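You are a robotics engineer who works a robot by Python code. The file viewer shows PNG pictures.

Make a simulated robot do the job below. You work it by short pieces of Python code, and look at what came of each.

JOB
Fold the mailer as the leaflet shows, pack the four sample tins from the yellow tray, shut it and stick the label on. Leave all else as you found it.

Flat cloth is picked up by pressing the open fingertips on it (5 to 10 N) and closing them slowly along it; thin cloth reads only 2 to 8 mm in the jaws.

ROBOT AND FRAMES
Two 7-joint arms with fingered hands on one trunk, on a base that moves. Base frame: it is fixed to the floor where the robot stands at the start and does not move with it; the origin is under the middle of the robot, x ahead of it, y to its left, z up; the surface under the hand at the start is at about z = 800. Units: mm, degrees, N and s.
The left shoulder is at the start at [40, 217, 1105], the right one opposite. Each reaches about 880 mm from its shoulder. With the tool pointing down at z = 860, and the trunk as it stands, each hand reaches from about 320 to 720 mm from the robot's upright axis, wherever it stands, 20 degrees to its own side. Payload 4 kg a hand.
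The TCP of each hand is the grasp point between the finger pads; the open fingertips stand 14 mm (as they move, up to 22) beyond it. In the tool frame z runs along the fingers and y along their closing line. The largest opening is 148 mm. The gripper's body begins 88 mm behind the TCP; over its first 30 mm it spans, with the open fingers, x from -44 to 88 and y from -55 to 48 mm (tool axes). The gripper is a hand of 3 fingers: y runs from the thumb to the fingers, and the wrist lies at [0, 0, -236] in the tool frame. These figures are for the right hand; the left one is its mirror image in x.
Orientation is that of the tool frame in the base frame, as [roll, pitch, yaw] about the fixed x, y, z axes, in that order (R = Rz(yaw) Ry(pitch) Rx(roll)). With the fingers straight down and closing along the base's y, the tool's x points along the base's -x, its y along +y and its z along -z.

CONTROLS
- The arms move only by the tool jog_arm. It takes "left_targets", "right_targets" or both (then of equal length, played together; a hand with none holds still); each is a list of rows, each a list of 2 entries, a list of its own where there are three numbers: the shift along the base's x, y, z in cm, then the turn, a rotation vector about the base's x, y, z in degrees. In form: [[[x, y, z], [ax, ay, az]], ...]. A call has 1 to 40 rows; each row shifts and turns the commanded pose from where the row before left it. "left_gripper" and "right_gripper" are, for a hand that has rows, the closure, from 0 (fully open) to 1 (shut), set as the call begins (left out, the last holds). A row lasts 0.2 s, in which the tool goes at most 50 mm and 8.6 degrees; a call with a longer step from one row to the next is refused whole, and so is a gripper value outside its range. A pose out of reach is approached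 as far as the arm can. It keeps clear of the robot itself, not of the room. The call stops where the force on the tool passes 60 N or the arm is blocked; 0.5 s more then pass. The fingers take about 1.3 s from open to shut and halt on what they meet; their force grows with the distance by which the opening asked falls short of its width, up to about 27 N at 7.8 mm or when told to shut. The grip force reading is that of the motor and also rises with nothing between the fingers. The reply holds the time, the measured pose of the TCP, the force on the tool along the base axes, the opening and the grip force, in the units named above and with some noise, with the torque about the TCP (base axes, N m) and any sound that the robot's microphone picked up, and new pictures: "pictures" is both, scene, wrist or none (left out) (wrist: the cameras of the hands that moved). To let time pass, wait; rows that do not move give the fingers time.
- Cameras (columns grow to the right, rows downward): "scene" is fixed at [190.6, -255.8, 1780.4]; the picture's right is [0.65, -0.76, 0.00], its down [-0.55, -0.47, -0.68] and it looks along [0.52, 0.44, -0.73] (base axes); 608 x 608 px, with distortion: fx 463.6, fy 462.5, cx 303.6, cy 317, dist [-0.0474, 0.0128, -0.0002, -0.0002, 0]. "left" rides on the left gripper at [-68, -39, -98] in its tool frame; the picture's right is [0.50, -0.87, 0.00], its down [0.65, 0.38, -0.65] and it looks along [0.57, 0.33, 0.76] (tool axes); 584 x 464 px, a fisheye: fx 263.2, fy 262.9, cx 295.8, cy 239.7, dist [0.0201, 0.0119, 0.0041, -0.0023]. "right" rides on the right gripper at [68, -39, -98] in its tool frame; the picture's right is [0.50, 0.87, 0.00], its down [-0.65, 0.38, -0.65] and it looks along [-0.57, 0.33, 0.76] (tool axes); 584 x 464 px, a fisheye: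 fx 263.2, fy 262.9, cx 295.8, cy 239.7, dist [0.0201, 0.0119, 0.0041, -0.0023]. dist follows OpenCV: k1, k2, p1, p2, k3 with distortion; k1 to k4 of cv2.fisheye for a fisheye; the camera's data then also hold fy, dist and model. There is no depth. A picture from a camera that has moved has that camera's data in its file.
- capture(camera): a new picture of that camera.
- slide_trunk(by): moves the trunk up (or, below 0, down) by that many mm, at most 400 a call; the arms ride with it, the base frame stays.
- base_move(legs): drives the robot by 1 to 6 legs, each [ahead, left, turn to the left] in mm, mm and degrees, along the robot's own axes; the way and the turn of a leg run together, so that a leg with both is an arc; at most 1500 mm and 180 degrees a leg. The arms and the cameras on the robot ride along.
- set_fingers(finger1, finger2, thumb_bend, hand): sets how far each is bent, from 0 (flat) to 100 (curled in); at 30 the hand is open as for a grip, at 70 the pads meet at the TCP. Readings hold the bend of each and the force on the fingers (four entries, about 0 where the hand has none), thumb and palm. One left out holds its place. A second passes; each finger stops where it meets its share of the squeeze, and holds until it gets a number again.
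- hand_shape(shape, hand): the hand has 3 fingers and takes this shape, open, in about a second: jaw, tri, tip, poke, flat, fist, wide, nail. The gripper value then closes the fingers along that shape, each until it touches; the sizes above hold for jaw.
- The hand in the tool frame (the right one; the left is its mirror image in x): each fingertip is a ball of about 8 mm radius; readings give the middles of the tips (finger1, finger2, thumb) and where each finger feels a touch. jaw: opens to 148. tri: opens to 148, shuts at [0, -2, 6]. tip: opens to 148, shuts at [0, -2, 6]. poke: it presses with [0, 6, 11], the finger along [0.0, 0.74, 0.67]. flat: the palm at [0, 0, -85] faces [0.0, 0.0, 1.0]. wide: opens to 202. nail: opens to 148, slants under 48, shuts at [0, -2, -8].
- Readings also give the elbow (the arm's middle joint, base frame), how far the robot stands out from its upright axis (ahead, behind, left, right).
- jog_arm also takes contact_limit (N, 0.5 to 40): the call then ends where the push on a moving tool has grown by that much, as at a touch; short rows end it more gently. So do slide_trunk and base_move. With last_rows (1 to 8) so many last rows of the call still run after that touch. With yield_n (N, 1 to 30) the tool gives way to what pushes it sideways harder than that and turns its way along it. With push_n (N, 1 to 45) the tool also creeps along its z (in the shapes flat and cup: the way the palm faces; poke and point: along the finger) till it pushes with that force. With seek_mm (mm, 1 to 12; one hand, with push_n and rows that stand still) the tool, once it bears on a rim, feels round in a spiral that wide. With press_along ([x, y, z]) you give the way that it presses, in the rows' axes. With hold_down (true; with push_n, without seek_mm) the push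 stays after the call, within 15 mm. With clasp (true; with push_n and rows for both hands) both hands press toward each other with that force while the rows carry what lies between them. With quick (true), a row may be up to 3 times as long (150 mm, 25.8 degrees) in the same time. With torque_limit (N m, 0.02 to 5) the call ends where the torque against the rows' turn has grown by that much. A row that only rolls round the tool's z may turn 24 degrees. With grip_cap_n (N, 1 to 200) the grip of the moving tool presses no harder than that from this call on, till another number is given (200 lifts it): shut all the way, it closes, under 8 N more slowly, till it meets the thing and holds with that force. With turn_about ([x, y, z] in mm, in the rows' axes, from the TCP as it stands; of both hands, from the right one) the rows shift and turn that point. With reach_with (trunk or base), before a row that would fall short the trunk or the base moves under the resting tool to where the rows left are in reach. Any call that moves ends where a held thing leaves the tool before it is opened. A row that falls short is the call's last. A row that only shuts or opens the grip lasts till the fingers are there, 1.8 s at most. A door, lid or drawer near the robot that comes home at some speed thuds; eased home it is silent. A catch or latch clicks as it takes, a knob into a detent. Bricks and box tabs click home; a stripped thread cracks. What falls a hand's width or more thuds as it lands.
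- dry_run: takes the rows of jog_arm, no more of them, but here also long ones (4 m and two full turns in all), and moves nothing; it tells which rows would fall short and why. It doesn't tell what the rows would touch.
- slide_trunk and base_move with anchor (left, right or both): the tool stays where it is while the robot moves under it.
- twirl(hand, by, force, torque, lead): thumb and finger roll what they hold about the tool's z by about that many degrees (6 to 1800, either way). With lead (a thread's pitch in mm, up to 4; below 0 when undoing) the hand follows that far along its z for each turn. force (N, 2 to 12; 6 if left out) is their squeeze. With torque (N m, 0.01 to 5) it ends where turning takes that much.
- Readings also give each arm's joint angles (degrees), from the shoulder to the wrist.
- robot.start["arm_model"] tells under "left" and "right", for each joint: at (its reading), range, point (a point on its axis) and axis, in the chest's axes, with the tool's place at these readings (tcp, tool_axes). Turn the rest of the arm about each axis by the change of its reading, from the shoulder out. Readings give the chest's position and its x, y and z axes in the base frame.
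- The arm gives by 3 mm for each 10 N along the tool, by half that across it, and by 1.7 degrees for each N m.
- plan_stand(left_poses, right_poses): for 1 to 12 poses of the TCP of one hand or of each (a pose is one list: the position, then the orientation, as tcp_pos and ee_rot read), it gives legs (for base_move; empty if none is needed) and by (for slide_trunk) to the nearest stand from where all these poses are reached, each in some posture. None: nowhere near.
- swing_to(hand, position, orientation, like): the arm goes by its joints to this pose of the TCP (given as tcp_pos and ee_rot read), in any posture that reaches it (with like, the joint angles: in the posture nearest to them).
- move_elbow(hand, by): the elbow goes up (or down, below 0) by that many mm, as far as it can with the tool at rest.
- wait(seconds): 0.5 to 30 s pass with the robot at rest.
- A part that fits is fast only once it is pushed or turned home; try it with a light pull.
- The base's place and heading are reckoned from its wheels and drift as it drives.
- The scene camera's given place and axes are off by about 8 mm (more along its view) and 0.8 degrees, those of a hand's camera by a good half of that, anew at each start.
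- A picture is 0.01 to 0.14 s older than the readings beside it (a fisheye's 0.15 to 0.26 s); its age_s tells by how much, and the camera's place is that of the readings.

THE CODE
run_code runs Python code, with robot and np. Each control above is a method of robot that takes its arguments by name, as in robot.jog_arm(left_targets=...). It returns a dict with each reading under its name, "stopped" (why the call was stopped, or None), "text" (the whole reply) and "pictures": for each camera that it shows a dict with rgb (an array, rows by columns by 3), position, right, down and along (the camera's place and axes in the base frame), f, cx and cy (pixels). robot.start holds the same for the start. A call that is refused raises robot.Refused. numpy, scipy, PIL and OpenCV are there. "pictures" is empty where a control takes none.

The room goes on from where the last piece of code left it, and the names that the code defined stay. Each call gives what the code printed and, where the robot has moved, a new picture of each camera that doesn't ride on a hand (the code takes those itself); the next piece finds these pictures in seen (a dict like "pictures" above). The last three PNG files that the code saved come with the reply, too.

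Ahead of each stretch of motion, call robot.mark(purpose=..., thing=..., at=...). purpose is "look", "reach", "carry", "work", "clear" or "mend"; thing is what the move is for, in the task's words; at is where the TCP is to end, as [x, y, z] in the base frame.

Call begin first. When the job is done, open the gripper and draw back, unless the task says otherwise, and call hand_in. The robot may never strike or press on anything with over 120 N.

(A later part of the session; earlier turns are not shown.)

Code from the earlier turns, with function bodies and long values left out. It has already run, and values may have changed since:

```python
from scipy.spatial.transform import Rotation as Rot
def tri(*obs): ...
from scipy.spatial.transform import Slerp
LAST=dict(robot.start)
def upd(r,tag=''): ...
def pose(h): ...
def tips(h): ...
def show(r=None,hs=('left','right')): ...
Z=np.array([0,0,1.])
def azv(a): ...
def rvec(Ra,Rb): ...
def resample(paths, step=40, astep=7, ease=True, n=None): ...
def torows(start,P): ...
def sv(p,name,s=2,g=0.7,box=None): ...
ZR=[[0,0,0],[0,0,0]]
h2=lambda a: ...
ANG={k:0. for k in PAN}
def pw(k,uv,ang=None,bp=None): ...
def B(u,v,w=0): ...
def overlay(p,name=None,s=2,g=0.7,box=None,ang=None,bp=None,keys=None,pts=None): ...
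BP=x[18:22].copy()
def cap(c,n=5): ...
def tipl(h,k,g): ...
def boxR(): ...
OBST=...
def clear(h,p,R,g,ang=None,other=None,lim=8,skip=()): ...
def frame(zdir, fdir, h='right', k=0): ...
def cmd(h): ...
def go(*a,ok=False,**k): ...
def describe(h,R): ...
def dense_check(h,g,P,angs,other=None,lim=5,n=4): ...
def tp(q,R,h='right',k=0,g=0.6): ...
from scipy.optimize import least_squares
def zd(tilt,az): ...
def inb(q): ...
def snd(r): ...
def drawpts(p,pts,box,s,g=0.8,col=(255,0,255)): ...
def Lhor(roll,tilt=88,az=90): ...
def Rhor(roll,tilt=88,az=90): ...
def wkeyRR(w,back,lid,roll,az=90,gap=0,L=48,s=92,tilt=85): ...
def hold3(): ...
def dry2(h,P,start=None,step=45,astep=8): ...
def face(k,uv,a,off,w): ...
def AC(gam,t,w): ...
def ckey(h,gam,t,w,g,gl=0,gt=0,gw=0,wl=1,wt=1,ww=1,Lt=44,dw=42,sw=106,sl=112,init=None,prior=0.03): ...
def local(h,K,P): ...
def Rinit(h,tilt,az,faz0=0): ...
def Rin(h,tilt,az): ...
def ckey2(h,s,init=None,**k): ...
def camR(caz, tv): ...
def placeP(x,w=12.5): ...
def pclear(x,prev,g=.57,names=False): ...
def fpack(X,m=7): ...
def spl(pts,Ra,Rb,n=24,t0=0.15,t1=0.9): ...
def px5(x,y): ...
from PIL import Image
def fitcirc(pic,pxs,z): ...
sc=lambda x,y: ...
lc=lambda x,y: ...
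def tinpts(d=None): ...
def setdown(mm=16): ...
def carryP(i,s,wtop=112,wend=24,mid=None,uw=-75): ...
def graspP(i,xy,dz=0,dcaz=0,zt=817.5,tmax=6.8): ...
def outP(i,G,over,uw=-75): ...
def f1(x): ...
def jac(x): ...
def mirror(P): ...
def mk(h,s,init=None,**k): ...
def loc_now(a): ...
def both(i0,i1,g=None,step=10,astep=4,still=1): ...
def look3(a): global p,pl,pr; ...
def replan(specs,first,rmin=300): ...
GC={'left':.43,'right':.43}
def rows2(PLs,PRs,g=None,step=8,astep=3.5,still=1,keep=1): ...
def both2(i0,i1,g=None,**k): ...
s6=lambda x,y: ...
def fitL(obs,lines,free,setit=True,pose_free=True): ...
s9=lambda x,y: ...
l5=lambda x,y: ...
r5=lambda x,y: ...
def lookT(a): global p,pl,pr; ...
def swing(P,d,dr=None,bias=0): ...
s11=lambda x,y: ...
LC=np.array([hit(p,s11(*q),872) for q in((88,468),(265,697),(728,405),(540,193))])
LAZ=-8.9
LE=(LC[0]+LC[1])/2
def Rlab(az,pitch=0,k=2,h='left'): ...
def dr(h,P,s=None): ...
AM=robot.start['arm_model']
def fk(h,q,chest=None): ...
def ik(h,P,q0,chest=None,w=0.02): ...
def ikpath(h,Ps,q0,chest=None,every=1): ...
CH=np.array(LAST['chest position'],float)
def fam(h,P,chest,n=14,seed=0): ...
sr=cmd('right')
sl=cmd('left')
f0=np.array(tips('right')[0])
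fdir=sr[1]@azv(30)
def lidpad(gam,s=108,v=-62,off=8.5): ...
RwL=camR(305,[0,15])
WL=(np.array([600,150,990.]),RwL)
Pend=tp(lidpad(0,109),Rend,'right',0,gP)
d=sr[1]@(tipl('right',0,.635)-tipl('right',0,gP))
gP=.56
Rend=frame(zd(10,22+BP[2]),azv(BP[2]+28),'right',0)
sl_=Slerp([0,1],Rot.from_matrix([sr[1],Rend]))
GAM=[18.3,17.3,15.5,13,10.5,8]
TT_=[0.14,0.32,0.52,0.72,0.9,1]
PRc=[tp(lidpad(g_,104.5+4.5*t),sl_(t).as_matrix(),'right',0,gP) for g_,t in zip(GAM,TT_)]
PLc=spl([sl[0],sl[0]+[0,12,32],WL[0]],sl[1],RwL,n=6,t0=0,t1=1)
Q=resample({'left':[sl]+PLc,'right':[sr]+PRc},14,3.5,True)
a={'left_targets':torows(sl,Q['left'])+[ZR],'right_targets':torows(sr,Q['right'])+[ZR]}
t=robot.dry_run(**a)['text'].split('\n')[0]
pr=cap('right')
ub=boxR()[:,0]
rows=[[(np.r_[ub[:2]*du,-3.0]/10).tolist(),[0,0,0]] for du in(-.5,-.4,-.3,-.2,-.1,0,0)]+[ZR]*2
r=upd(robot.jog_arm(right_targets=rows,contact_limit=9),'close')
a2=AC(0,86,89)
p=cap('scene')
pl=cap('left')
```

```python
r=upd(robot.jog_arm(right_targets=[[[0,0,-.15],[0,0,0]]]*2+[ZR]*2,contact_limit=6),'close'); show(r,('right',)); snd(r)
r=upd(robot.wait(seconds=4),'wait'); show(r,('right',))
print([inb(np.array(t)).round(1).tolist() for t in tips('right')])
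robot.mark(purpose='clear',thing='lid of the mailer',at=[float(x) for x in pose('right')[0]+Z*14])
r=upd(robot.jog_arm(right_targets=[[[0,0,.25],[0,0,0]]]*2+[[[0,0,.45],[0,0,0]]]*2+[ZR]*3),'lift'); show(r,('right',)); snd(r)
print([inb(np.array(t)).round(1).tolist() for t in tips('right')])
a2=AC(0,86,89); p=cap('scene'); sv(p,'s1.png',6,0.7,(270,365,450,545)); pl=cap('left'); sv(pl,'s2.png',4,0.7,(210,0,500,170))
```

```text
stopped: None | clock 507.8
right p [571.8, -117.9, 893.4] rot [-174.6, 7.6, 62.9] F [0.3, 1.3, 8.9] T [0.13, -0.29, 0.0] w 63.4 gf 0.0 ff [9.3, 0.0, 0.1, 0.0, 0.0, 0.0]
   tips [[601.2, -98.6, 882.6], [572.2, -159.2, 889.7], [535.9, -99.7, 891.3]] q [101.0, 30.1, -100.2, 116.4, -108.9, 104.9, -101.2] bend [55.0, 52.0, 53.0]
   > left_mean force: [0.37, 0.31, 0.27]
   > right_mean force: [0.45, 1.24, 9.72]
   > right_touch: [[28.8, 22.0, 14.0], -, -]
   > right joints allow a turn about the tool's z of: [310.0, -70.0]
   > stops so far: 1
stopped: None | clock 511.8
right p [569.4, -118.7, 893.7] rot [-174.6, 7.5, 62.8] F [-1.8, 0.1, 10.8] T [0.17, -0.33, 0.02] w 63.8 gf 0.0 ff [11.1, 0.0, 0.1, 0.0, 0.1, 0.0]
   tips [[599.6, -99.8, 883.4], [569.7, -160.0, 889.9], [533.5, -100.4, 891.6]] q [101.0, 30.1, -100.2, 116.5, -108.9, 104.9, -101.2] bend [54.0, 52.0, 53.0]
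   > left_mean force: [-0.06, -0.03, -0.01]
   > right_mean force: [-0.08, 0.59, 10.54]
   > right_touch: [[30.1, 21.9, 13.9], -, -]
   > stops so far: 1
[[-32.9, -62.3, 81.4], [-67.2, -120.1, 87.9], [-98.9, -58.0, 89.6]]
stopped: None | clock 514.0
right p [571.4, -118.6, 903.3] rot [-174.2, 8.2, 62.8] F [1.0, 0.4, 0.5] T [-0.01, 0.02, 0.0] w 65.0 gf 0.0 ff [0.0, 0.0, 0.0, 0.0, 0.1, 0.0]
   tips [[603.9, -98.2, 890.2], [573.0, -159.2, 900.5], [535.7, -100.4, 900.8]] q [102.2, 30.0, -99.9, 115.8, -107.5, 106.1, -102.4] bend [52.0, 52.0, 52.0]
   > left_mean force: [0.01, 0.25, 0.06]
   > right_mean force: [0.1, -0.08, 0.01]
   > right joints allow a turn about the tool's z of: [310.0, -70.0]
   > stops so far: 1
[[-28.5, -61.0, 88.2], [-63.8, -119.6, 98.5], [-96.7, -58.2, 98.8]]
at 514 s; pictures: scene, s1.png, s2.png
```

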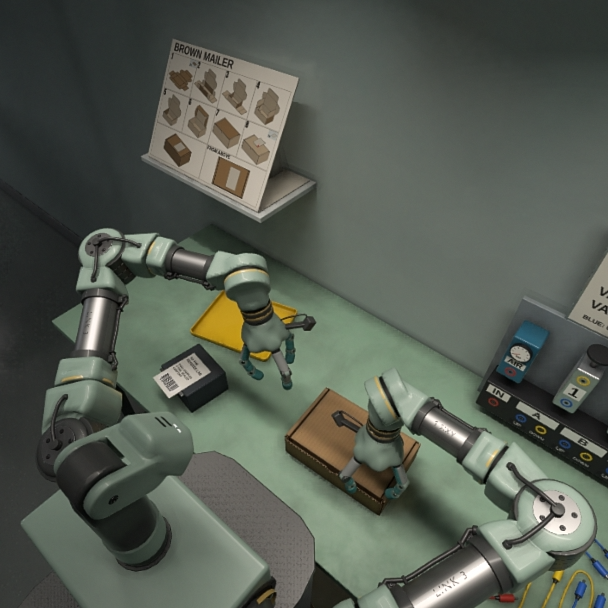

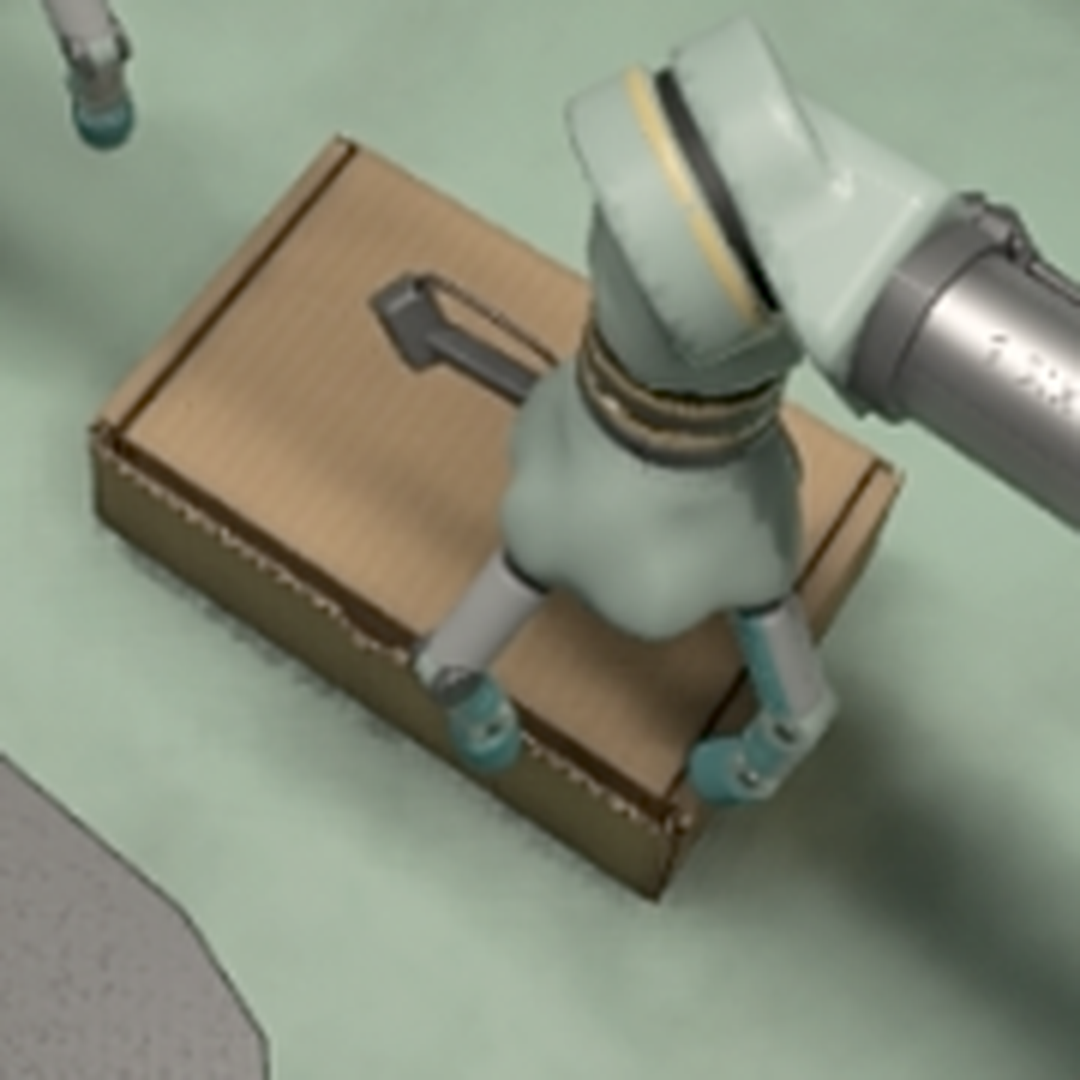

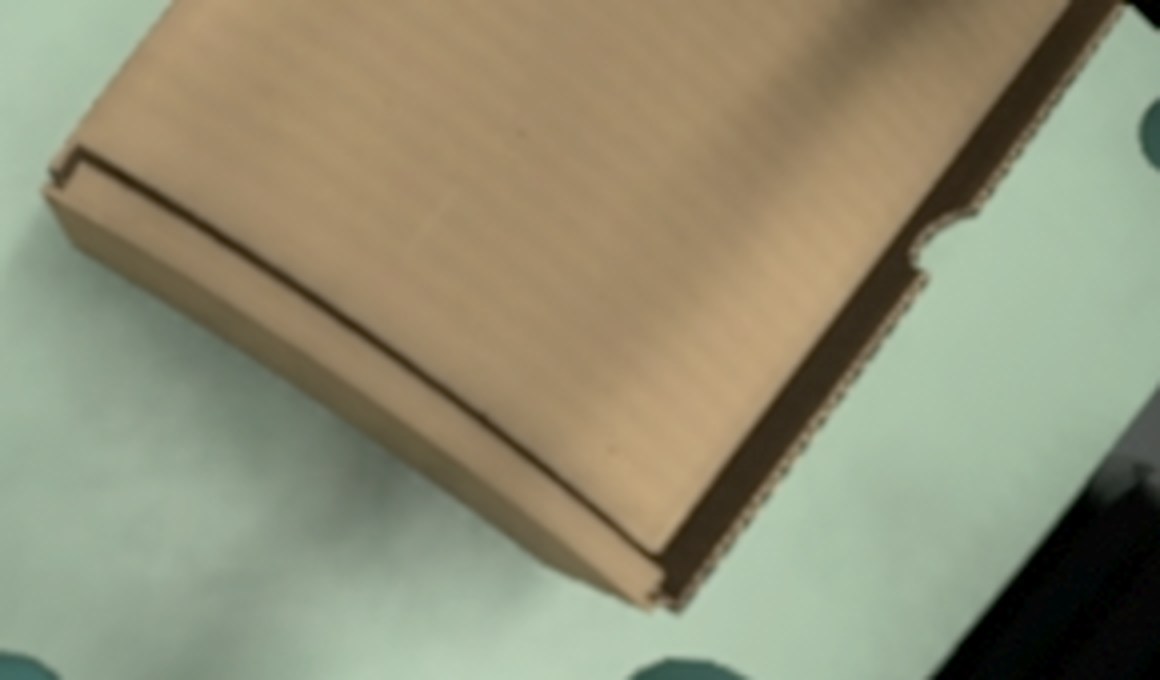

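```python
p=cap('scene',9); pl=cap('left',7); pr=cap('right',7); PL_OLD=pl; PS_OLD=p
s6=lambda x,y:np.array([270+(x+.5)/6-.5,365+(y+.5)/6-.5]); l4=lambda x,y:np.array([210+(x+.5)/4-.5,(y+.5)/4-.5])
ANG.update(AC(-1,86,89))
obs=[(p,'base',(-76.5,121),s6(98,517)),(p,'base',(-76.5,-121),s6(657,902)),(p,'outL',(77,197,-1.5),s6(338,134)),(p,'outR',(77,-197,-1.5),s6(904,478)),(p,'outL',(-77,197,-1.5),s6(90,427)),(p,'outR',(-77,-197,-1.5),s6(692,820)),
     (p,'lid',(300,109.5,-1.5),s6(122,437)),(p,'lid',(300,-109.5,-1.5),s6(662,797)),
     (pl,'outL',(77,197,-1.5),l4(43,190)),(pl,'outL',(-77,197,-1.5),l4(648,610)),(pl,'lid',(300,109.5,-1.5),l4(658,555)),(pl,'front',(-151,117.5),l4(678,610)),(pl,'base',(77,121),l4(75,250))]
fitL(obs,[],['lid','back','front'])
print('lid top z front/back',pw('lid',(300,0,-1.5)).round(1),pw('lid',(151,0,-1.5)).round(1))
sv(pl,'s2.png',8,0.8,(150,255,290,390))
# leaflet: rectify the top view
lf=lambda x,y:np.array([150+(x+.5)/10-.5,105+(y+.5)/10-.5])
import cv2
srcq=np.float32([lf(690,515),lf(1003,662),lf(921,940),lf(616,785)]); dst=np.float32([[60,60],[60+243*3,60],[60+243*3,60+157*3],[60,60+157*3]])
Hm=cv2.getPerspectiveTransform(srcq,dst); im=cv2.warpPerspective(p['rgb'].astype(np.uint8),Hm,(243*3+120,157*3+120),flags=cv2.INTER_CUBIC); Image.fromarray(im).save('s1.png')
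q=cv2.perspectiveTransform(np.float32([[lf(806,617),lf(906,663),lf(852,863),lf(755,813)]]),Hm)[0]; print('label corners in the top view (v,u):',np.c_[121.5-(q[:,0]-60)/3,78.5-(q[:,1]-60)/3].round(1))
```

```text
BP [629.9 -33.8   3.3 802. ] {'lid': 93.7, 'back': 89.5, 'front': 85.4} gamma -3.2 res [ 0.4 -0.1  0.1 -0.1  0.2 -1.   0.5 -1.5  0.7 -1.7 -0.5 -0.1  1.1  0.1 -0.3 -0.  -0.4 -0.6  1.9  1.1  0.1  0.1 -0.2  0.3  1.2  0.2]
lid top z front/back [557.3 -38.1 870.8] [705.9 -29.4 879. ]
label corners in the top view (v,u): [[ 20.   54.7]
 [-57.2  55.5]
 [-59.9 -57.4]
 [ 16.9 -56.8]]
at 514 s; pictures: s2.png, s1.png
```

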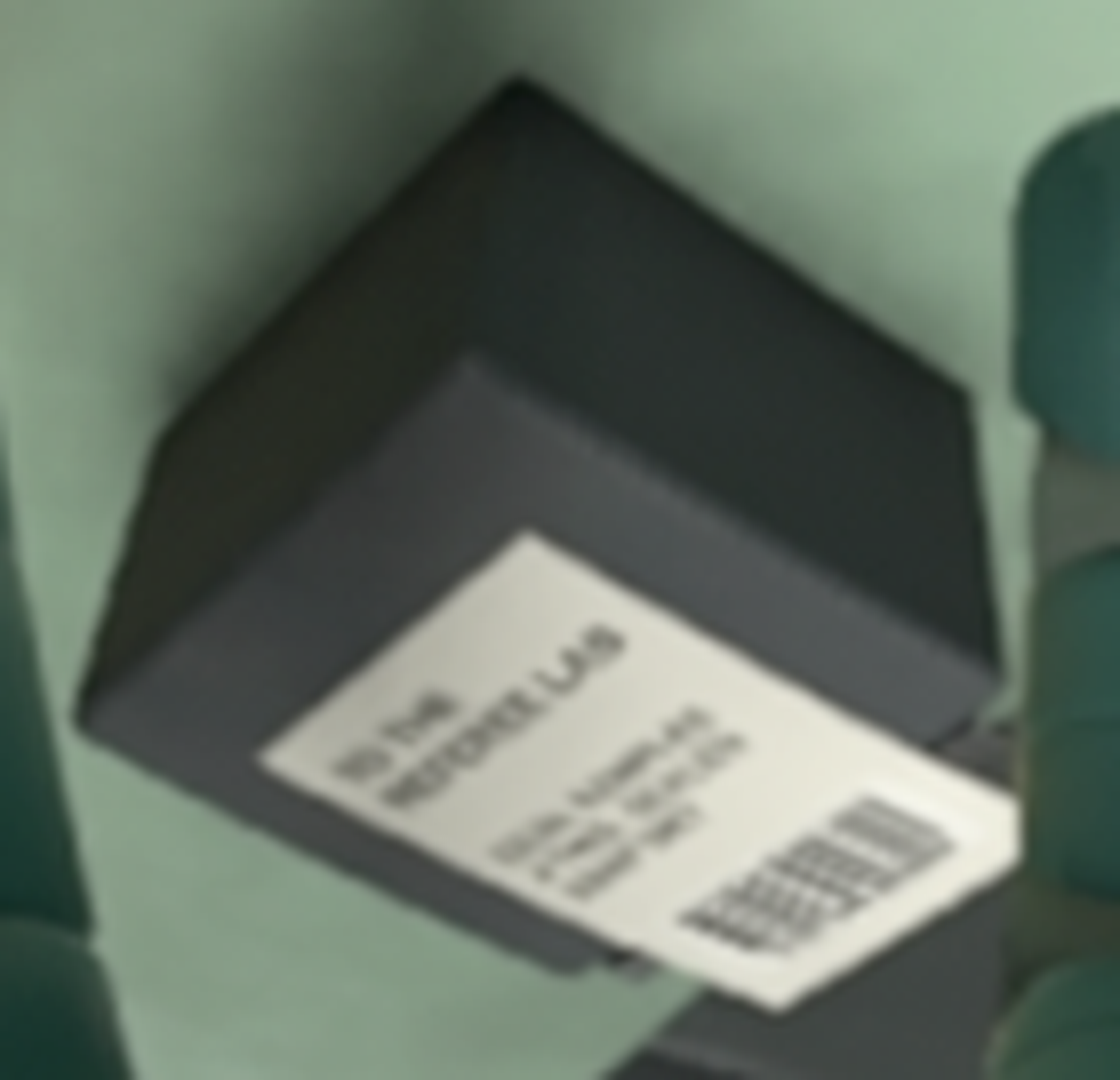

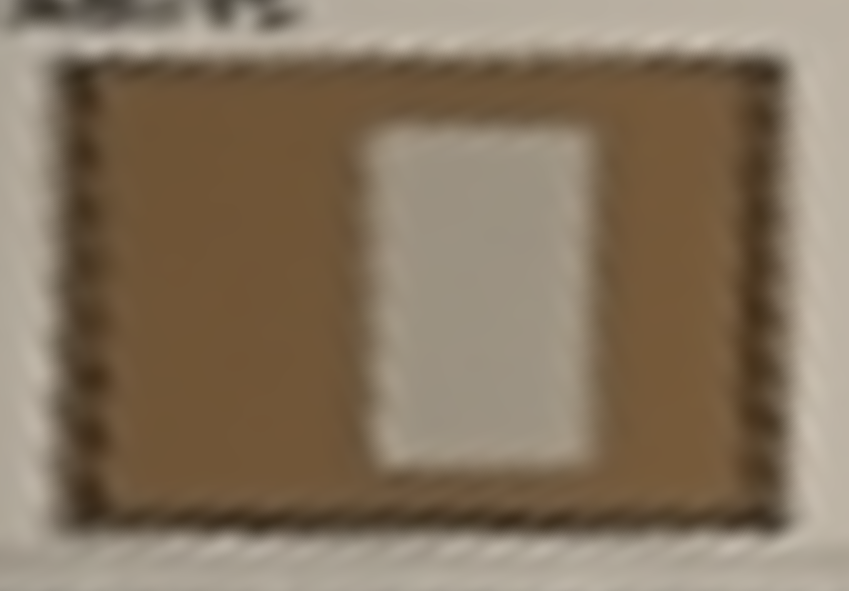

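```python
l8=lambda x,y:np.array([150+(x+.5)/8-.5,255+(y+.5)/8-.5])
for n,a_,b_ in(('free L',(88,468),(778,1012)),('far R',(728,405),(527,530)),('far L',(540,193),(255,760)),('disp far R',(885,420),(472,355)),('disp far L',(592,95),(75,722)),('disp near R',(460,680),(1005,690))): print(n,tri((p,s11(*a_)),(pl,l8(*b_))))
print('foot',tri((p,s11(515,855)),(pl,l8(970,390))),tri((p,s11(897,600)),(pl,l8(520,72))))
ANG.update(lid=91.7,back=89.3,front=85.3)
BACK=195; ch=CH-[BACK,0,0]
qL=np.array(LAST['left_joint angles'],float); qR=np.array(LAST['right_joint angles'],float)
Rk=Rlab(LAZ,0,2); pick=LE+azv(LAZ)*7-Z*2.7; pre=pick-azv(LAZ)*50+Z*0
print('pre'); fam('left',(pre,Rk),ch)
```

```text
free L (array([458.32, 424.44, 872.68]), [np.float64(0.27365334035005356), np.float64(0.27458552205685255)])
far R (array([558.87, 331.15, 871.54]), [np.float64(0.5741159857810875), np.float64(0.5738416894908475)])
far L (array([571.64, 407.34, 871.87]), [np.float64(0.25404101940532825), np.float64(0.2551320618922009)])
disp far R (array([580.28, 305.83, 868.09]), [np.float64(0.8572554273694362), np.float64(0.8569945522466347)])
disp far L (array([600.15, 422.98, 867.83]), [np.float64(0.2769977747380146), np.float64(0.27850632463000535)])
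disp near R (array([475.72, 324.  , 869.61]), [np.float64(0.4997787042195315), np.float64(0.4993563042656144)])
foot (array([475.94, 325.25, 796.12]), [np.float64(0.7196684377389532), np.float64(0.718399899169998)]) (array([579.57, 313.39, 788.71]), [np.float64(1.0588303249276823), np.float64(1.0579803393811087)])
pre
  psi 0 [ -2  -2  55 126] [[98, -81, 150], [-128, 81, -77]] elbow [ 33 228 741]
  psi 15 [ 169  175 -135  126] [[94, -63, 148], [-121, 63, -67]] elbow [-19 272 747]
  psi 30 [-18  14  37 126] [[89, -47, 147], [-115, 47, -57]] elbow [-60 323 767]
  psi 45 [-25  24  30 126] [[83, -30, 149], [-112, 30, -46]] elbow [-88 377 798]
  psi 60 [-31  34  23 126] [[68, -14, 161], [-119, 14, -26]] elbow [-101  431  838]
  psi 75 [-36  45  16 126] [[-31, -7, -100], [145, 7, 77]] elbow [-98 480 885]
  psi 90 [-40  56  10 126] [[-66, -21, -53], [103, 21, 116]] elbow [-79 523 935]
  psi 105 [-42  68   3 126] [[-67, -38, -39], [94, 38, 121]] elbow [-45 555 985]
  psi 120 [-40  79  -9 126] [[-62, -54, -29], [89, 54, 122]] elbow [   1  574 1032]
  psi 135 [-123   93   64  126] [[-56, -71, -20], [85, 71, 121]] elbow [  56  580 1072]
at 514 s; pictures: none, as the robot has not moved
```

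```python
def solve_psi(h,P,chest,psi,q0):
    shp=fk(h,np.array(AM[h]['at']),chest)[2][1]; W=P[0]-236*P[1][:,2]; d=(W-shp)/np.linalg.norm(W-shp)
    e1=-Z+d*d[2]; e1/=np.linalg.norm(e1); e2=np.cross(d,e1)*(1 if h=='left' else -1); tdir=np.cos(np.radians(psi))*e1+np.sin(np.radians(psi))*e2
    def f(q):
        p_,R_,pts=fk(h,q,chest); e=pts[3]-shp; e-=d*(e@d); return np.r_[p_-P[0],3*rvec(R_,P[1]),100*(e/np.linalg.norm(e)-tdir),0.001*(q-q0)]
    so=least_squares(f,np.array(q0,float),max_nfev=100); return so.x,so.cost
for psi,q0,dz,dx in((105,[-42,68,3,126,-67,-38,-39],25,45),(135,[57,87,-116,126,-56,-71,-20],25,45),(150,[80,80,-120,126,-50,-85,-10],25,45)):
    P=(pick-azv(LAZ)*dx+Z*dz,Rk); q,c=solve_psi('left',P,ch,psi,q0); print('psi',psi,q.round(),'%.2f'%c)
    for t in np.linspace(0,1,9):
        p_,R_,pts=fk('left',qL+t*(q-qL),ch); print('   ',p_.round(),describe('left',R_),'elbow',pts[3].round(),'wrist',pts[5].round(),[c for c in clear('left',p_,R_,.75,ANG,None,25,skip=('deck',)) if not c.startswith('table') or p_[0]>360])
```

```text
psi 105 [-46.  70.   8. 129. -60. -38. -43.] 0.00
    [401. 148. 994.] tilt 15 az 96 elbow [ 278.  462. 1206.] wrist [ 395.  210. 1222.] []
    [397.  90. 963.] tilt 35 az 87 elbow [ 283.  476. 1121.] wrist [ 404.  226. 1155.] []
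    [400.  59. 954.] tilt 55 az 90 elbow [ 260.  490. 1044.] wrist [ 399.  252. 1090.] []
    [416.  63. 951.] tilt 71 az 99 elbow [216. 503. 983.] wrist [ 381.  283. 1029.] []
    [437. 100. 943.] tilt 82 az 112 elbow [157. 517. 945.] wrist [349. 317. 975.] []
    [453. 164. 927.] tilt 88 az 128 elbow [ 94. 530. 930.] wrist [308. 351. 934.] []
    [453. 243. 908.] tilt 90 az 144 elbow [ 35. 542. 939.] wrist [263. 382. 908.] ['DISP/f0m 16', 'LABEL/f0p 23']
    [438. 323. 895.] tilt 90 az 159 elbow [-11. 552. 965.] wrist [219. 409. 895.] ['DISP/f0T 17', 'LABEL/f0m -9']
    [415. 393. 894.] tilt 90 az 171 elbow [ -40.  561. 1002.] wrist [182. 429. 894.] ['LABEL/f0T 9']
psi 135 [ 125.   86. -181.  129.  -53.  -71.  -20.] 0.00
    [401. 148. 994.] tilt 15 az 96 elbow [ 278.  462. 1206.] wrist [ 395.  210. 1222.] []
    [420. 151. 965.] tilt 25 az 103 elbow [ 256.  486. 1198.] wrist [ 399.  246. 1179.] []
    [436. 157. 943.] tilt 35 az 108 elbow [ 232.  507. 1189.] wrist [ 394.  286. 1135.] []
    [450. 170. 928.] tilt 46 az 115 elbow [ 206.  527. 1178.] wrist [ 378.  325. 1091.] []
    [462. 194. 920.] tilt 57 az 123 elbow [ 179.  544. 1165.] wrist [ 354.  360. 1048.] []
    [469. 232. 915.] tilt 68 az 133 elbow [ 150.  558. 1150.] wrist [ 321.  391. 1005.] []
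    [467. 281. 910.] tilt 77 az 145 elbow [ 120.  569. 1133.] wrist [280. 413. 964.] ['DISP/f0m 18', 'LABEL/f0m 14']
    [449. 337. 903.] tilt 84 az 158 elbow [  90.  577. 1114.] wrist [233. 426. 927.] ['DISP/f0T 15', 'LABEL/f0m -1']
    [415. 393. 894.] tilt 90 az 171 elbow [  60.  581. 1095.] wrist [182. 429. 894.] ['LABEL/f0T 9']
psi 150 [ 120.   75. -186.  129.  -45.  -89.   -9.] 0.00
    [401. 148. 994.] tilt 15 az 96 elbow [ 278.  462. 1206.] wrist [ 395.  210. 1222.] []
    [419. 139. 959.] tilt 25 az 100 elbow [ 263.  479. 1198.] wrist [ 401.  238. 1173.] []
    [433. 135. 934.] tilt 36 az 105 elbow [ 247.  496. 1190.] wrist [ 397.  270. 1123.] []
    [448. 141. 917.] tilt 48 az 112 elbow [ 229.  511. 1181.] wrist [ 383.  304. 1075.] []
    [463. 164. 908.] tilt 59 az 121 elbow [ 209.  526. 1172.] wrist [ 359.  338. 1030.] []
    [473. 206. 902.] tilt 69 az 132 elbow [ 189.  539. 1161.] wrist [326. 369. 988.] []
    [472. 263. 897.] tilt 77 az 145 elbow [ 167.  551. 1150.] wrist [284. 395. 951.] ['DISP/f0m 2', 'LABEL/f0p 4']
    [453. 329. 894.] tilt 84 az 158 elbow [ 144.  561. 1139.] wrist [236. 416. 919.] ['DISP/f0T 5', 'LABEL/f0m -10']
    [415. 393. 894.] tilt 90 az 171 elbow [ 120.  569. 1128.] wrist [182. 429. 894.] ['LABEL/f0T 9']
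at 514 s; pictures: none, as the robot has not moved
```

```python
gR=.9
Rpress=frame(zd(40,232+BP[2]),azv(238+BP[2]),'right',1)
sr=pose('right'); WR=(np.array([635,-205,975.]),Rpress)
P=spl([sr[0],sr[0]+Z*35,WR[0]],sr[1],Rpress,n=8,t0=0.1,t1=1)
dense_check('right',gR,P,ANG,('left',)+pose('left')+(.56,),10,1); t=dr('right',P); print(t); assert 'every' in t
robot.mark(purpose='clear',thing='lid of the mailer',at=[float(x) for x in WR[0]])
r=go(right=P,rg=gR,step=22,astep=7,still=1); show(r,('right',))
s=pose('left'); D=np.array([BACK,0,0.]); sh=lambda Ps:[(a+D,b) for a,b in Ps]
W1=s[0]-D; pre=pick-azv(LAZ)*42
P1=spl([W1,[440,290,985],pre+[5,0,75],pre],s[1],Rk,n=18,t0=0,t1=0.9)+[(pick,Rk)]
Rp=Rlab(BP[2],15,2); pl_=B(-45,-20,105)-6*Rp[:,2]
P2=spl([pick,pick+[-30,4,25],[470,200,940],pl_+[-20,30,40],pl_],Rk,Rp,n=12)
print('pick:',dr('left',sh(P1))); print('place:',dr('left',sh(P1+P2)))
print('R press:',dr('right',sh([tp(B(42,-20,85),Rpress,'right',1,gR)])))
```

```text
{}
every row is in reach
stopped: None | clock 517.3
right p [634.7, -205.8, 975.0] rot [-162.9, -36.4, 27.4] F [-0.2, -0.8, -0.9] T [0.0, 0.01, 0.03] w 15.4 gf 0.1 ff [0.0, 0.1, 0.1, 0.1, 0.1, 0.0]
   tips [[650.6, -202.6, 976.2], [632.3, -212.9, 960.8], [627.8, -191.5, 973.9]] q [89.3, 69.4, -78.1, 127.9, -105.7, 69.8, -82.7] bend [66.0, 66.0, 66.0]
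   > right joints allow a turn about the tool's z of: [260.0, -90.0]
   > stops so far: 1
pick: every row is in reach
place: left hand would fall short: row 21, 22, 23, 24, 25, 26, 27, 28 (row 21: the arm would meet the robot's body; short by 36.0 mm and 2.0 degrees; another posture of the arm reaches the last pose; with reach_with the robot looks for a place from which the rows are in reach)
R press: every row is in reach
at 517 s; pictures: scene
```

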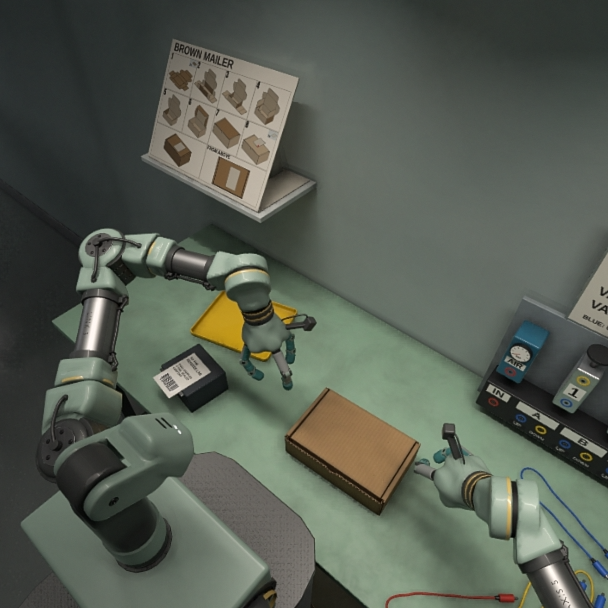

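```python
robot.mark(purpose='reach',thing='label on the dispenser',at=[float(x) for x in pick])
r=upd(robot.base_move(legs=[[-BACK,0,0]]),'base'); show(r); print(r['text'][:300])
pl=cap('left',7); p=cap('scene'); pr=cap('right')
overlay(pl,'s2.png',2,0.7,keys=['lid','front','stripL','stripR','base'],pts=LC); overlay(pr,'s1.png',2,0.7,keys=['lid','front','stripL','stripR','base'])
print(LAST['chest position'],[ (k,LAST[k]) for k in LAST if 'chest' in k or 'base' in k])
```

```text
stopped: None | clock 519.7
left p [405.5, 149.0, 990.4] rot [-166.3, 6.0, 159.8] F [1.1, -0.3, 0.2] T [0.02, -0.04, -0.02] w 64.7 gf 0.0 ff [0.0, 0.1, 0.1, 0.1, 0.0, 0.0]
   tips [[445.1, 153.4, 983.3], [379.2, 177.6, 976.5], [390.8, 110.7, 993.8]] q [111.6, 46.8, -96.5, 118.3, -96.0, 91.7, -67.8] bend [52.0, 53.0, 53.0]
right p [438.9, -203.6, 976.1] rot [-162.5, -36.4, 27.2] F [0.5, -0.6, 0.1] T [0.04, -0.01, 0.03] w 15.4 gf 0.2 ff [0.1, 0.0, 0.0, 0.1, 0.0, 0.0]
   tips [[454.8, -200.4, 977.3], [436.4, -210.7, 961.9], [432.0, -189.3, 975.1]] q [89.1, 69.5, -78.0, 127.8, -105.3, 69.4, -82.9] bend [66.0, 66.0, 66.0]
   > stops so far: 1
clock: 519.7
left_tcp_pos: [405.5, 149.0, 990.4]
left_ee_rot: [-166.3, 6.0, 159.8]
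left_force: [1.1, -0.3, 0.2]
left_wrist_torque: [0.02, -0.04, -0.02]
left_grip_width: 64.7
left_finger_force: 0.0
left_shape: jaw
left_bend: [52.0, 53.0, 53.0]
left_finger forces: [0.0, 0.1, 0.1, 0.1, 0.0, 0.0]
left_f
[-11.0, -1.2, 1107.1] [('chest position', [-11.0, -1.2, 1107.1]), ('chest axes', [[1.0, -0.0005, -0.0044], [0.0005, 1.0, 0.0005], [0.0044, -0.0005, 1.0]])]
at 520 s; pictures: scene, s2.png, s1.png
```

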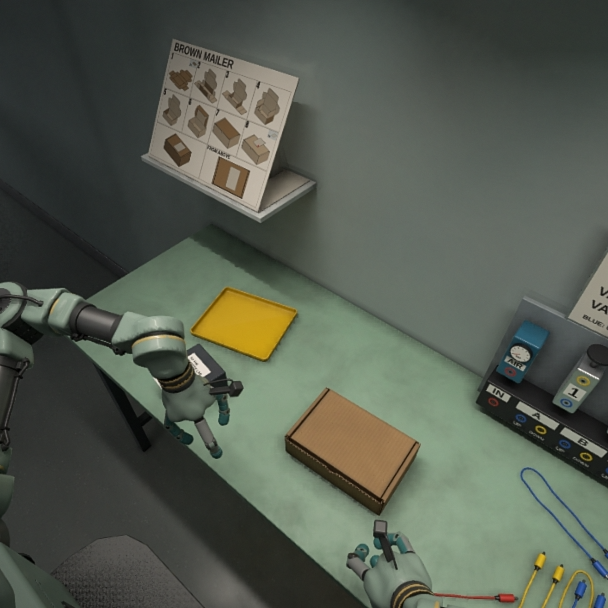

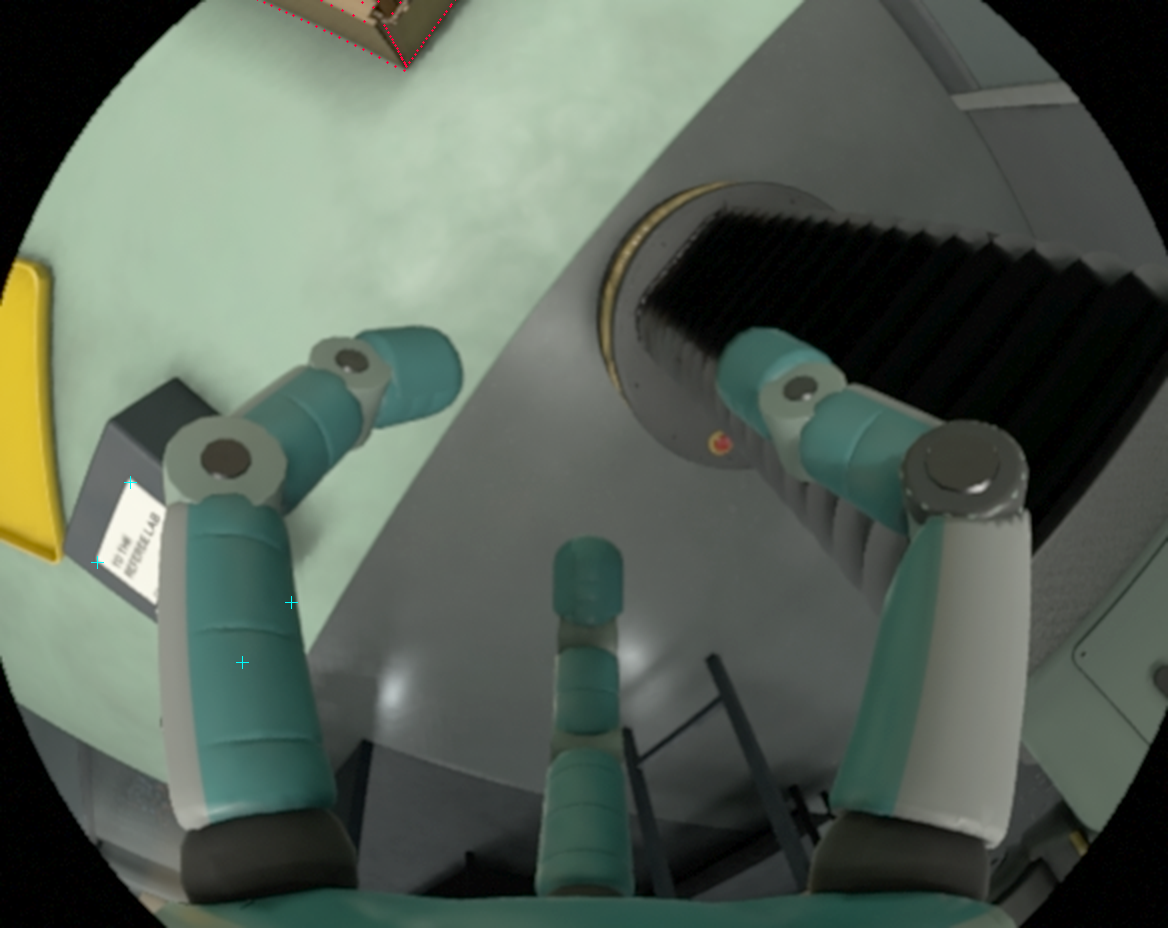

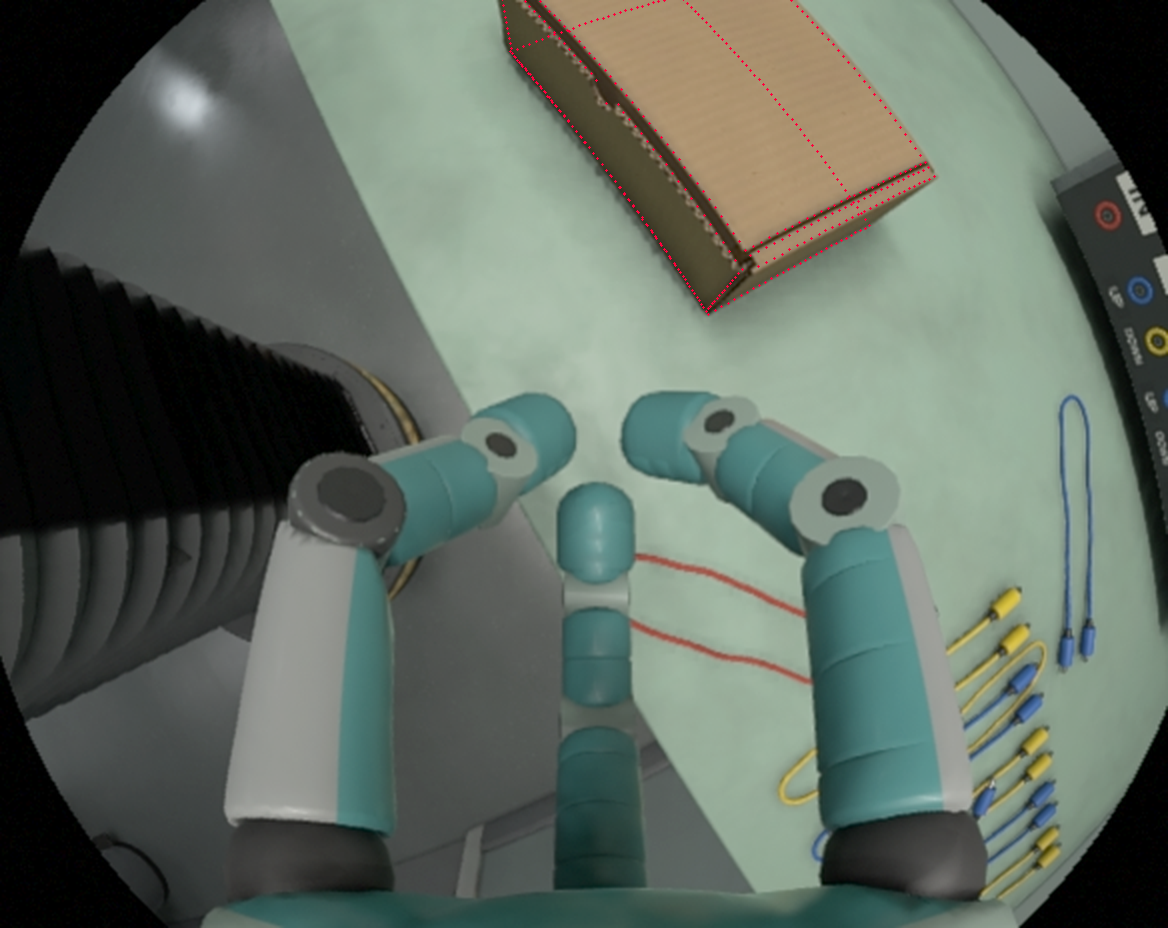

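```python
OBST['deck']=([-200,-215,0],[208,215,968])
print('frame feet',tri((PL_OLD,h2((748,675))),(pl,h2((712,658)))),tri((PL_OLD,h2((663,742))),(pl,h2((628,730)))))
CH=np.array(LAST['chest position'],float); qL=np.array(LAST['left_joint angles'],float)
s=pose('left'); pre=pick-azv(LAZ)*42
Rp=Rlab(BP[2],15,2); pl_=B(-45,-20,105)-6*Rp[:,2]
for name,mid in(('a',[[440,290,985],pre+[5,0,75]]),('b',[[470,230,1000],pre+[30,-20,100]]),('c',[[420,330,1000],pre+[0,20,90]])):
  for t0,t1 in((0,0.9),(0,0.6),(0.3,1)):
    P1=spl([s[0]]+mid+[pre],s[1],Rk,n=18,t0=t0,t1=t1)+[(pick,Rk)]
    for nm,m2 in(('low',[[470,200,940],pl_+[-20,30,40]]),('high',[[560,330,1010],[620,120,1020],pl_+[0,0,60]])):
        P2=spl([pick,pick+[-30,4,25]]+m2+[pl_],Rk,Rp,n=12)
        print(name,t0,t1,nm,dr('left',P1+P2)[:150])
```

```text
frame feet (array([-860.63,  822.32,  -48.14]), [np.float64(4.180807348574512), np.float64(4.183966101918156)]) (array([-1004.66,  1402.78,  -166.11]), [np.float64(5.449660268702878), np.float64(5.454219671885645)])
a 0 0.9 low left hand would fall short: row 21, 22, 23, 24, 25, 26, 27, 28 (row 21: the arm would meet the robot's body; short by 42.0 mm and 2.0 degrees; another
a 0 0.9 high left hand would fall short: row 21, 22, 23, 24, 25, 26, 27, 28, 29 (row 21: joint 5 at its end (1 is at the shoulder); short by 31.0 mm and 1.0 degree
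a 0 0.6 low left hand would fall short: row 11, 12, 13, 14, 15, 19, 21, 22, 23, 24, 25, 26, 27, 28, 29, 30 (row 11: joint 4, 5 at its end (1 is at the shoulder); 
a 0 0.6 high left hand would fall short: row 11, 12, 13, 14, 15, 18, 19 (row 11: joint 4, 5 at its end (1 is at the shoulder); short by 8.0 mm and 8.0 degrees; ano
a 0.3 1 low every row is in reach
a 0.3 1 high every row is in reach
b 0 0.9 low left hand would fall short: row 21, 22, 23, 24, 25, 26, 27, 28 (row 21: the arm would meet the robot's body; short by 38.0 mm and 2.0 degrees; another
b 0 0.9 high left hand would fall short: row 21, 22, 23, 24, 25, 26, 27, 28, 29 (row 21: joint 5 at its end (1 is at the shoulder); short by 31.0 mm and 1.0 degree
b 0 0.6 low left hand would fall short: row 13, 23, 24, 25, 26, 27, 28, 29, 30 (row 13: joint 4 at its end (1 is at the shoulder); short by 10.0 mm and 8.0 degree
b 0 0.6 high left hand would fall short: row 13, 23, 24, 25, 26, 27, 28, 29, 30, 31 (row 13: joint 4 at its end (1 is at the shoulder); short by 10.0 mm and 8.0 de
b 0.3 1 low every row is in reach
b 0.3 1 high every row is in reach
c 0 0.9 low left hand would fall short: row 21, 22, 23, 24, 25, 26, 27, 28 (row 21: the arm would meet the robot's body; short by 45.0 mm and 2.0 degrees; another
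c 0 0.9 high left hand would fall short: row 21, 22, 23, 24, 25, 26, 27, 28, 29 (row 21: joint 5 at its end (1 is at the shoulder); short by 31.0 mm and 1.0 degree
c 0 0.6 low left hand would fall short: row 10, 11, 12, 13, 14, 18, 19, 21, 22, 23, 24, 25, 26, 27, 28, 29, 30 (row 10: joint 4 at its end (1 is at the shoulder);
c 0 0.6 high left hand would fall short: row 10, 11, 12, 13, 14, 15, 17, 18, 19, 22, 23, 24, 25, 26, 27, 28, 29, 30, 31, 32 (row 10: joint 4 at its end (1 is at th
c 0.3 1 low every row is in reach
c 0.3 1 high every row is in reach
at 520 s; pictures: scene
```

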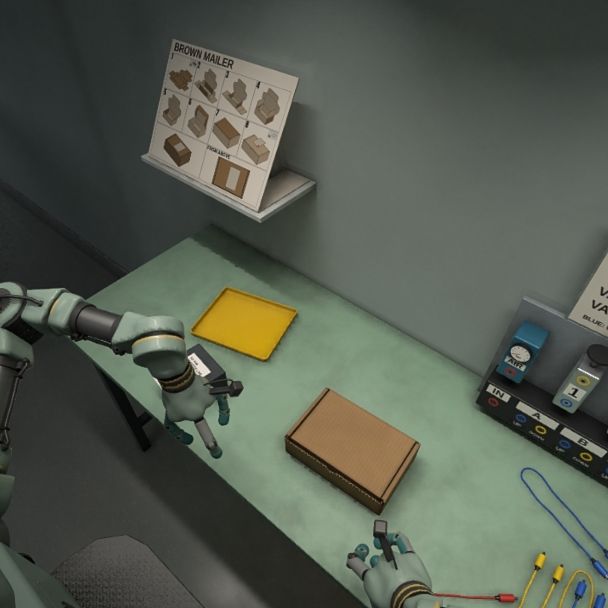

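```python
gL=.74; pre=pick-azv(LAZ)*45
P2=spl([pick,pick+[-30,4,25],[470,200,945],pl_+[-20,30,40],pl_],Rk,Rp,n=12)
def mkrows(t0,t1,mid):
    P1=spl([s[0]]+mid+[pre],s[1],Rk,n=30,t0=t0,t1=t1)
    Q=resample({'left':[s]+P1},26,7.5,True)['left']; return P1,Q
mid=[[425,310,985],pre+[-5,3,55]]
for t0,t1 in((0.15,1),(0.2,1),(0.25,1),(0.3,1),(0.25,0.95),(0.35,1)):
    P1,Q=mkrows(t0,t1,mid); rest=[(pick,Rk)]+P2[::-1][::2][::-1]
    rows=torows(s,Q+rest); print(t0,t1,len(Q),len(rows),robot.dry_run(left_targets=rows[:40])['text'].split('\n')[0][:170])
P1,Q=mkrows(0.25,1,mid)
dense_check('left',gL,[s]+Q,ANG,None,20,1)
for q,R in Q[::2]: print(q.round(),describe('left',R),(q-236*R[:,2]).round())
```

```text
0.15 1 20 27 every row is in reach
0.2 1 20 27 every row is in reach
0.25 1 21 28 every row is in reach
0.3 1 21 28 every row is in reach
0.25 0.95 21 28 every row is in reach
0.35 1 22 29 every row is in reach
{'18:LABEL/f0T': 13.0, '19:LABEL/f0T': 8.0, '20:table/wrist': 11.0, '20:LABEL/f0T': 8.0}
[407. 161. 990.] tilt 15 az 93 [ 404.  222. 1218.]
[412. 211. 985.] tilt 15 az 93 [ 408.  272. 1213.]
[415. 257. 977.] tilt 21 az 104 [ 394.  337. 1198.]
[415. 283. 969.] tilt 31 az 117 [ 361.  391. 1172.]
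[416. 302. 963.] tilt 41 az 125 [ 325.  429. 1140.]
[416. 319. 955.] tilt 52 az 133 [ 289.  454. 1102.]
[415. 336. 947.] tilt 61 az 141 [ 255.  467. 1060.]
[415. 351. 937.] tilt 71 az 149 [ 225.  468. 1015.]
[414. 367. 923.] tilt 79 az 157 [201. 459. 968.]
[414. 384. 902.] tilt 87 az 166 [185. 442. 916.]
[415. 393. 869.] tilt 90 az 171 [181. 430. 869.]
at 520 s; pictures: scene
```

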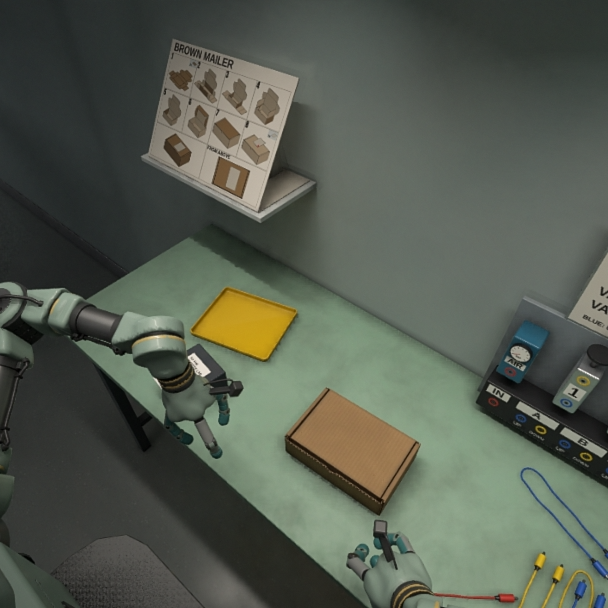

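```python
pre=pick-azv(LAZ)*48; mid=[[420,310,985],pre+[-7,3,55]]
P1,Q=mkrows(0.25,1,mid); rest=[(pick,Rk)]+P2[::-1][::2][::-1]
t=robot.dry_run(left_targets=torows(s,Q+rest))['text'].split('\n')[0]; print(t); assert 'every' in t
robot.mark(purpose='reach',thing='label on the dispenser',at=[float(x) for x in pick])
r=upd(robot.jog_arm(left_targets=torows(s,Q)+[ZR]*2,left_gripper=gL),'label'); show(r,('left',)); print(LAST['left_elbow'])
pl=cap('left',7); p=cap('scene')
Image.fromarray(drawpts(pl,np.vstack([np.linspace(LC[i],LC[(i+1)%4],25) for i in range(4)]),(0,0,584,464),2)).save('s2.png')
sv(p,'s1.png',6,0.75,(80,300,260,480))
```

```text
every row is in reach
stopped: None | clock 526.6
left p [411.9, 393.9, 868.7] rot [-90.1, -0.1, -98.9] F [0.5, -0.3, -0.1] T [-0.01, 0.02, 0.0] w 38.7 gf 0.0 ff [0.0, 0.1, 0.0, 0.1, 0.0, 0.0]
   tips [[421.6, 415.4, 854.4], [413.7, 369.4, 855.3], [418.2, 393.5, 895.8]] q [-16.3, 12.0, 38.9, 126.3, -116.6, 50.6, -58.8] bend [60.0, 60.0, 59.0]
   > left_mean force: [0.11, 0.0, 0.05]
   > right_mean force: [0.12, 0.0, 0.03]
   > left joints allow a turn about the tool's z of: [190.0, -100.0]
   > stops so far: 1
[-51.4, 313.9, 762.9]
at 527 s; pictures: scene, s2.png, s1.png
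```

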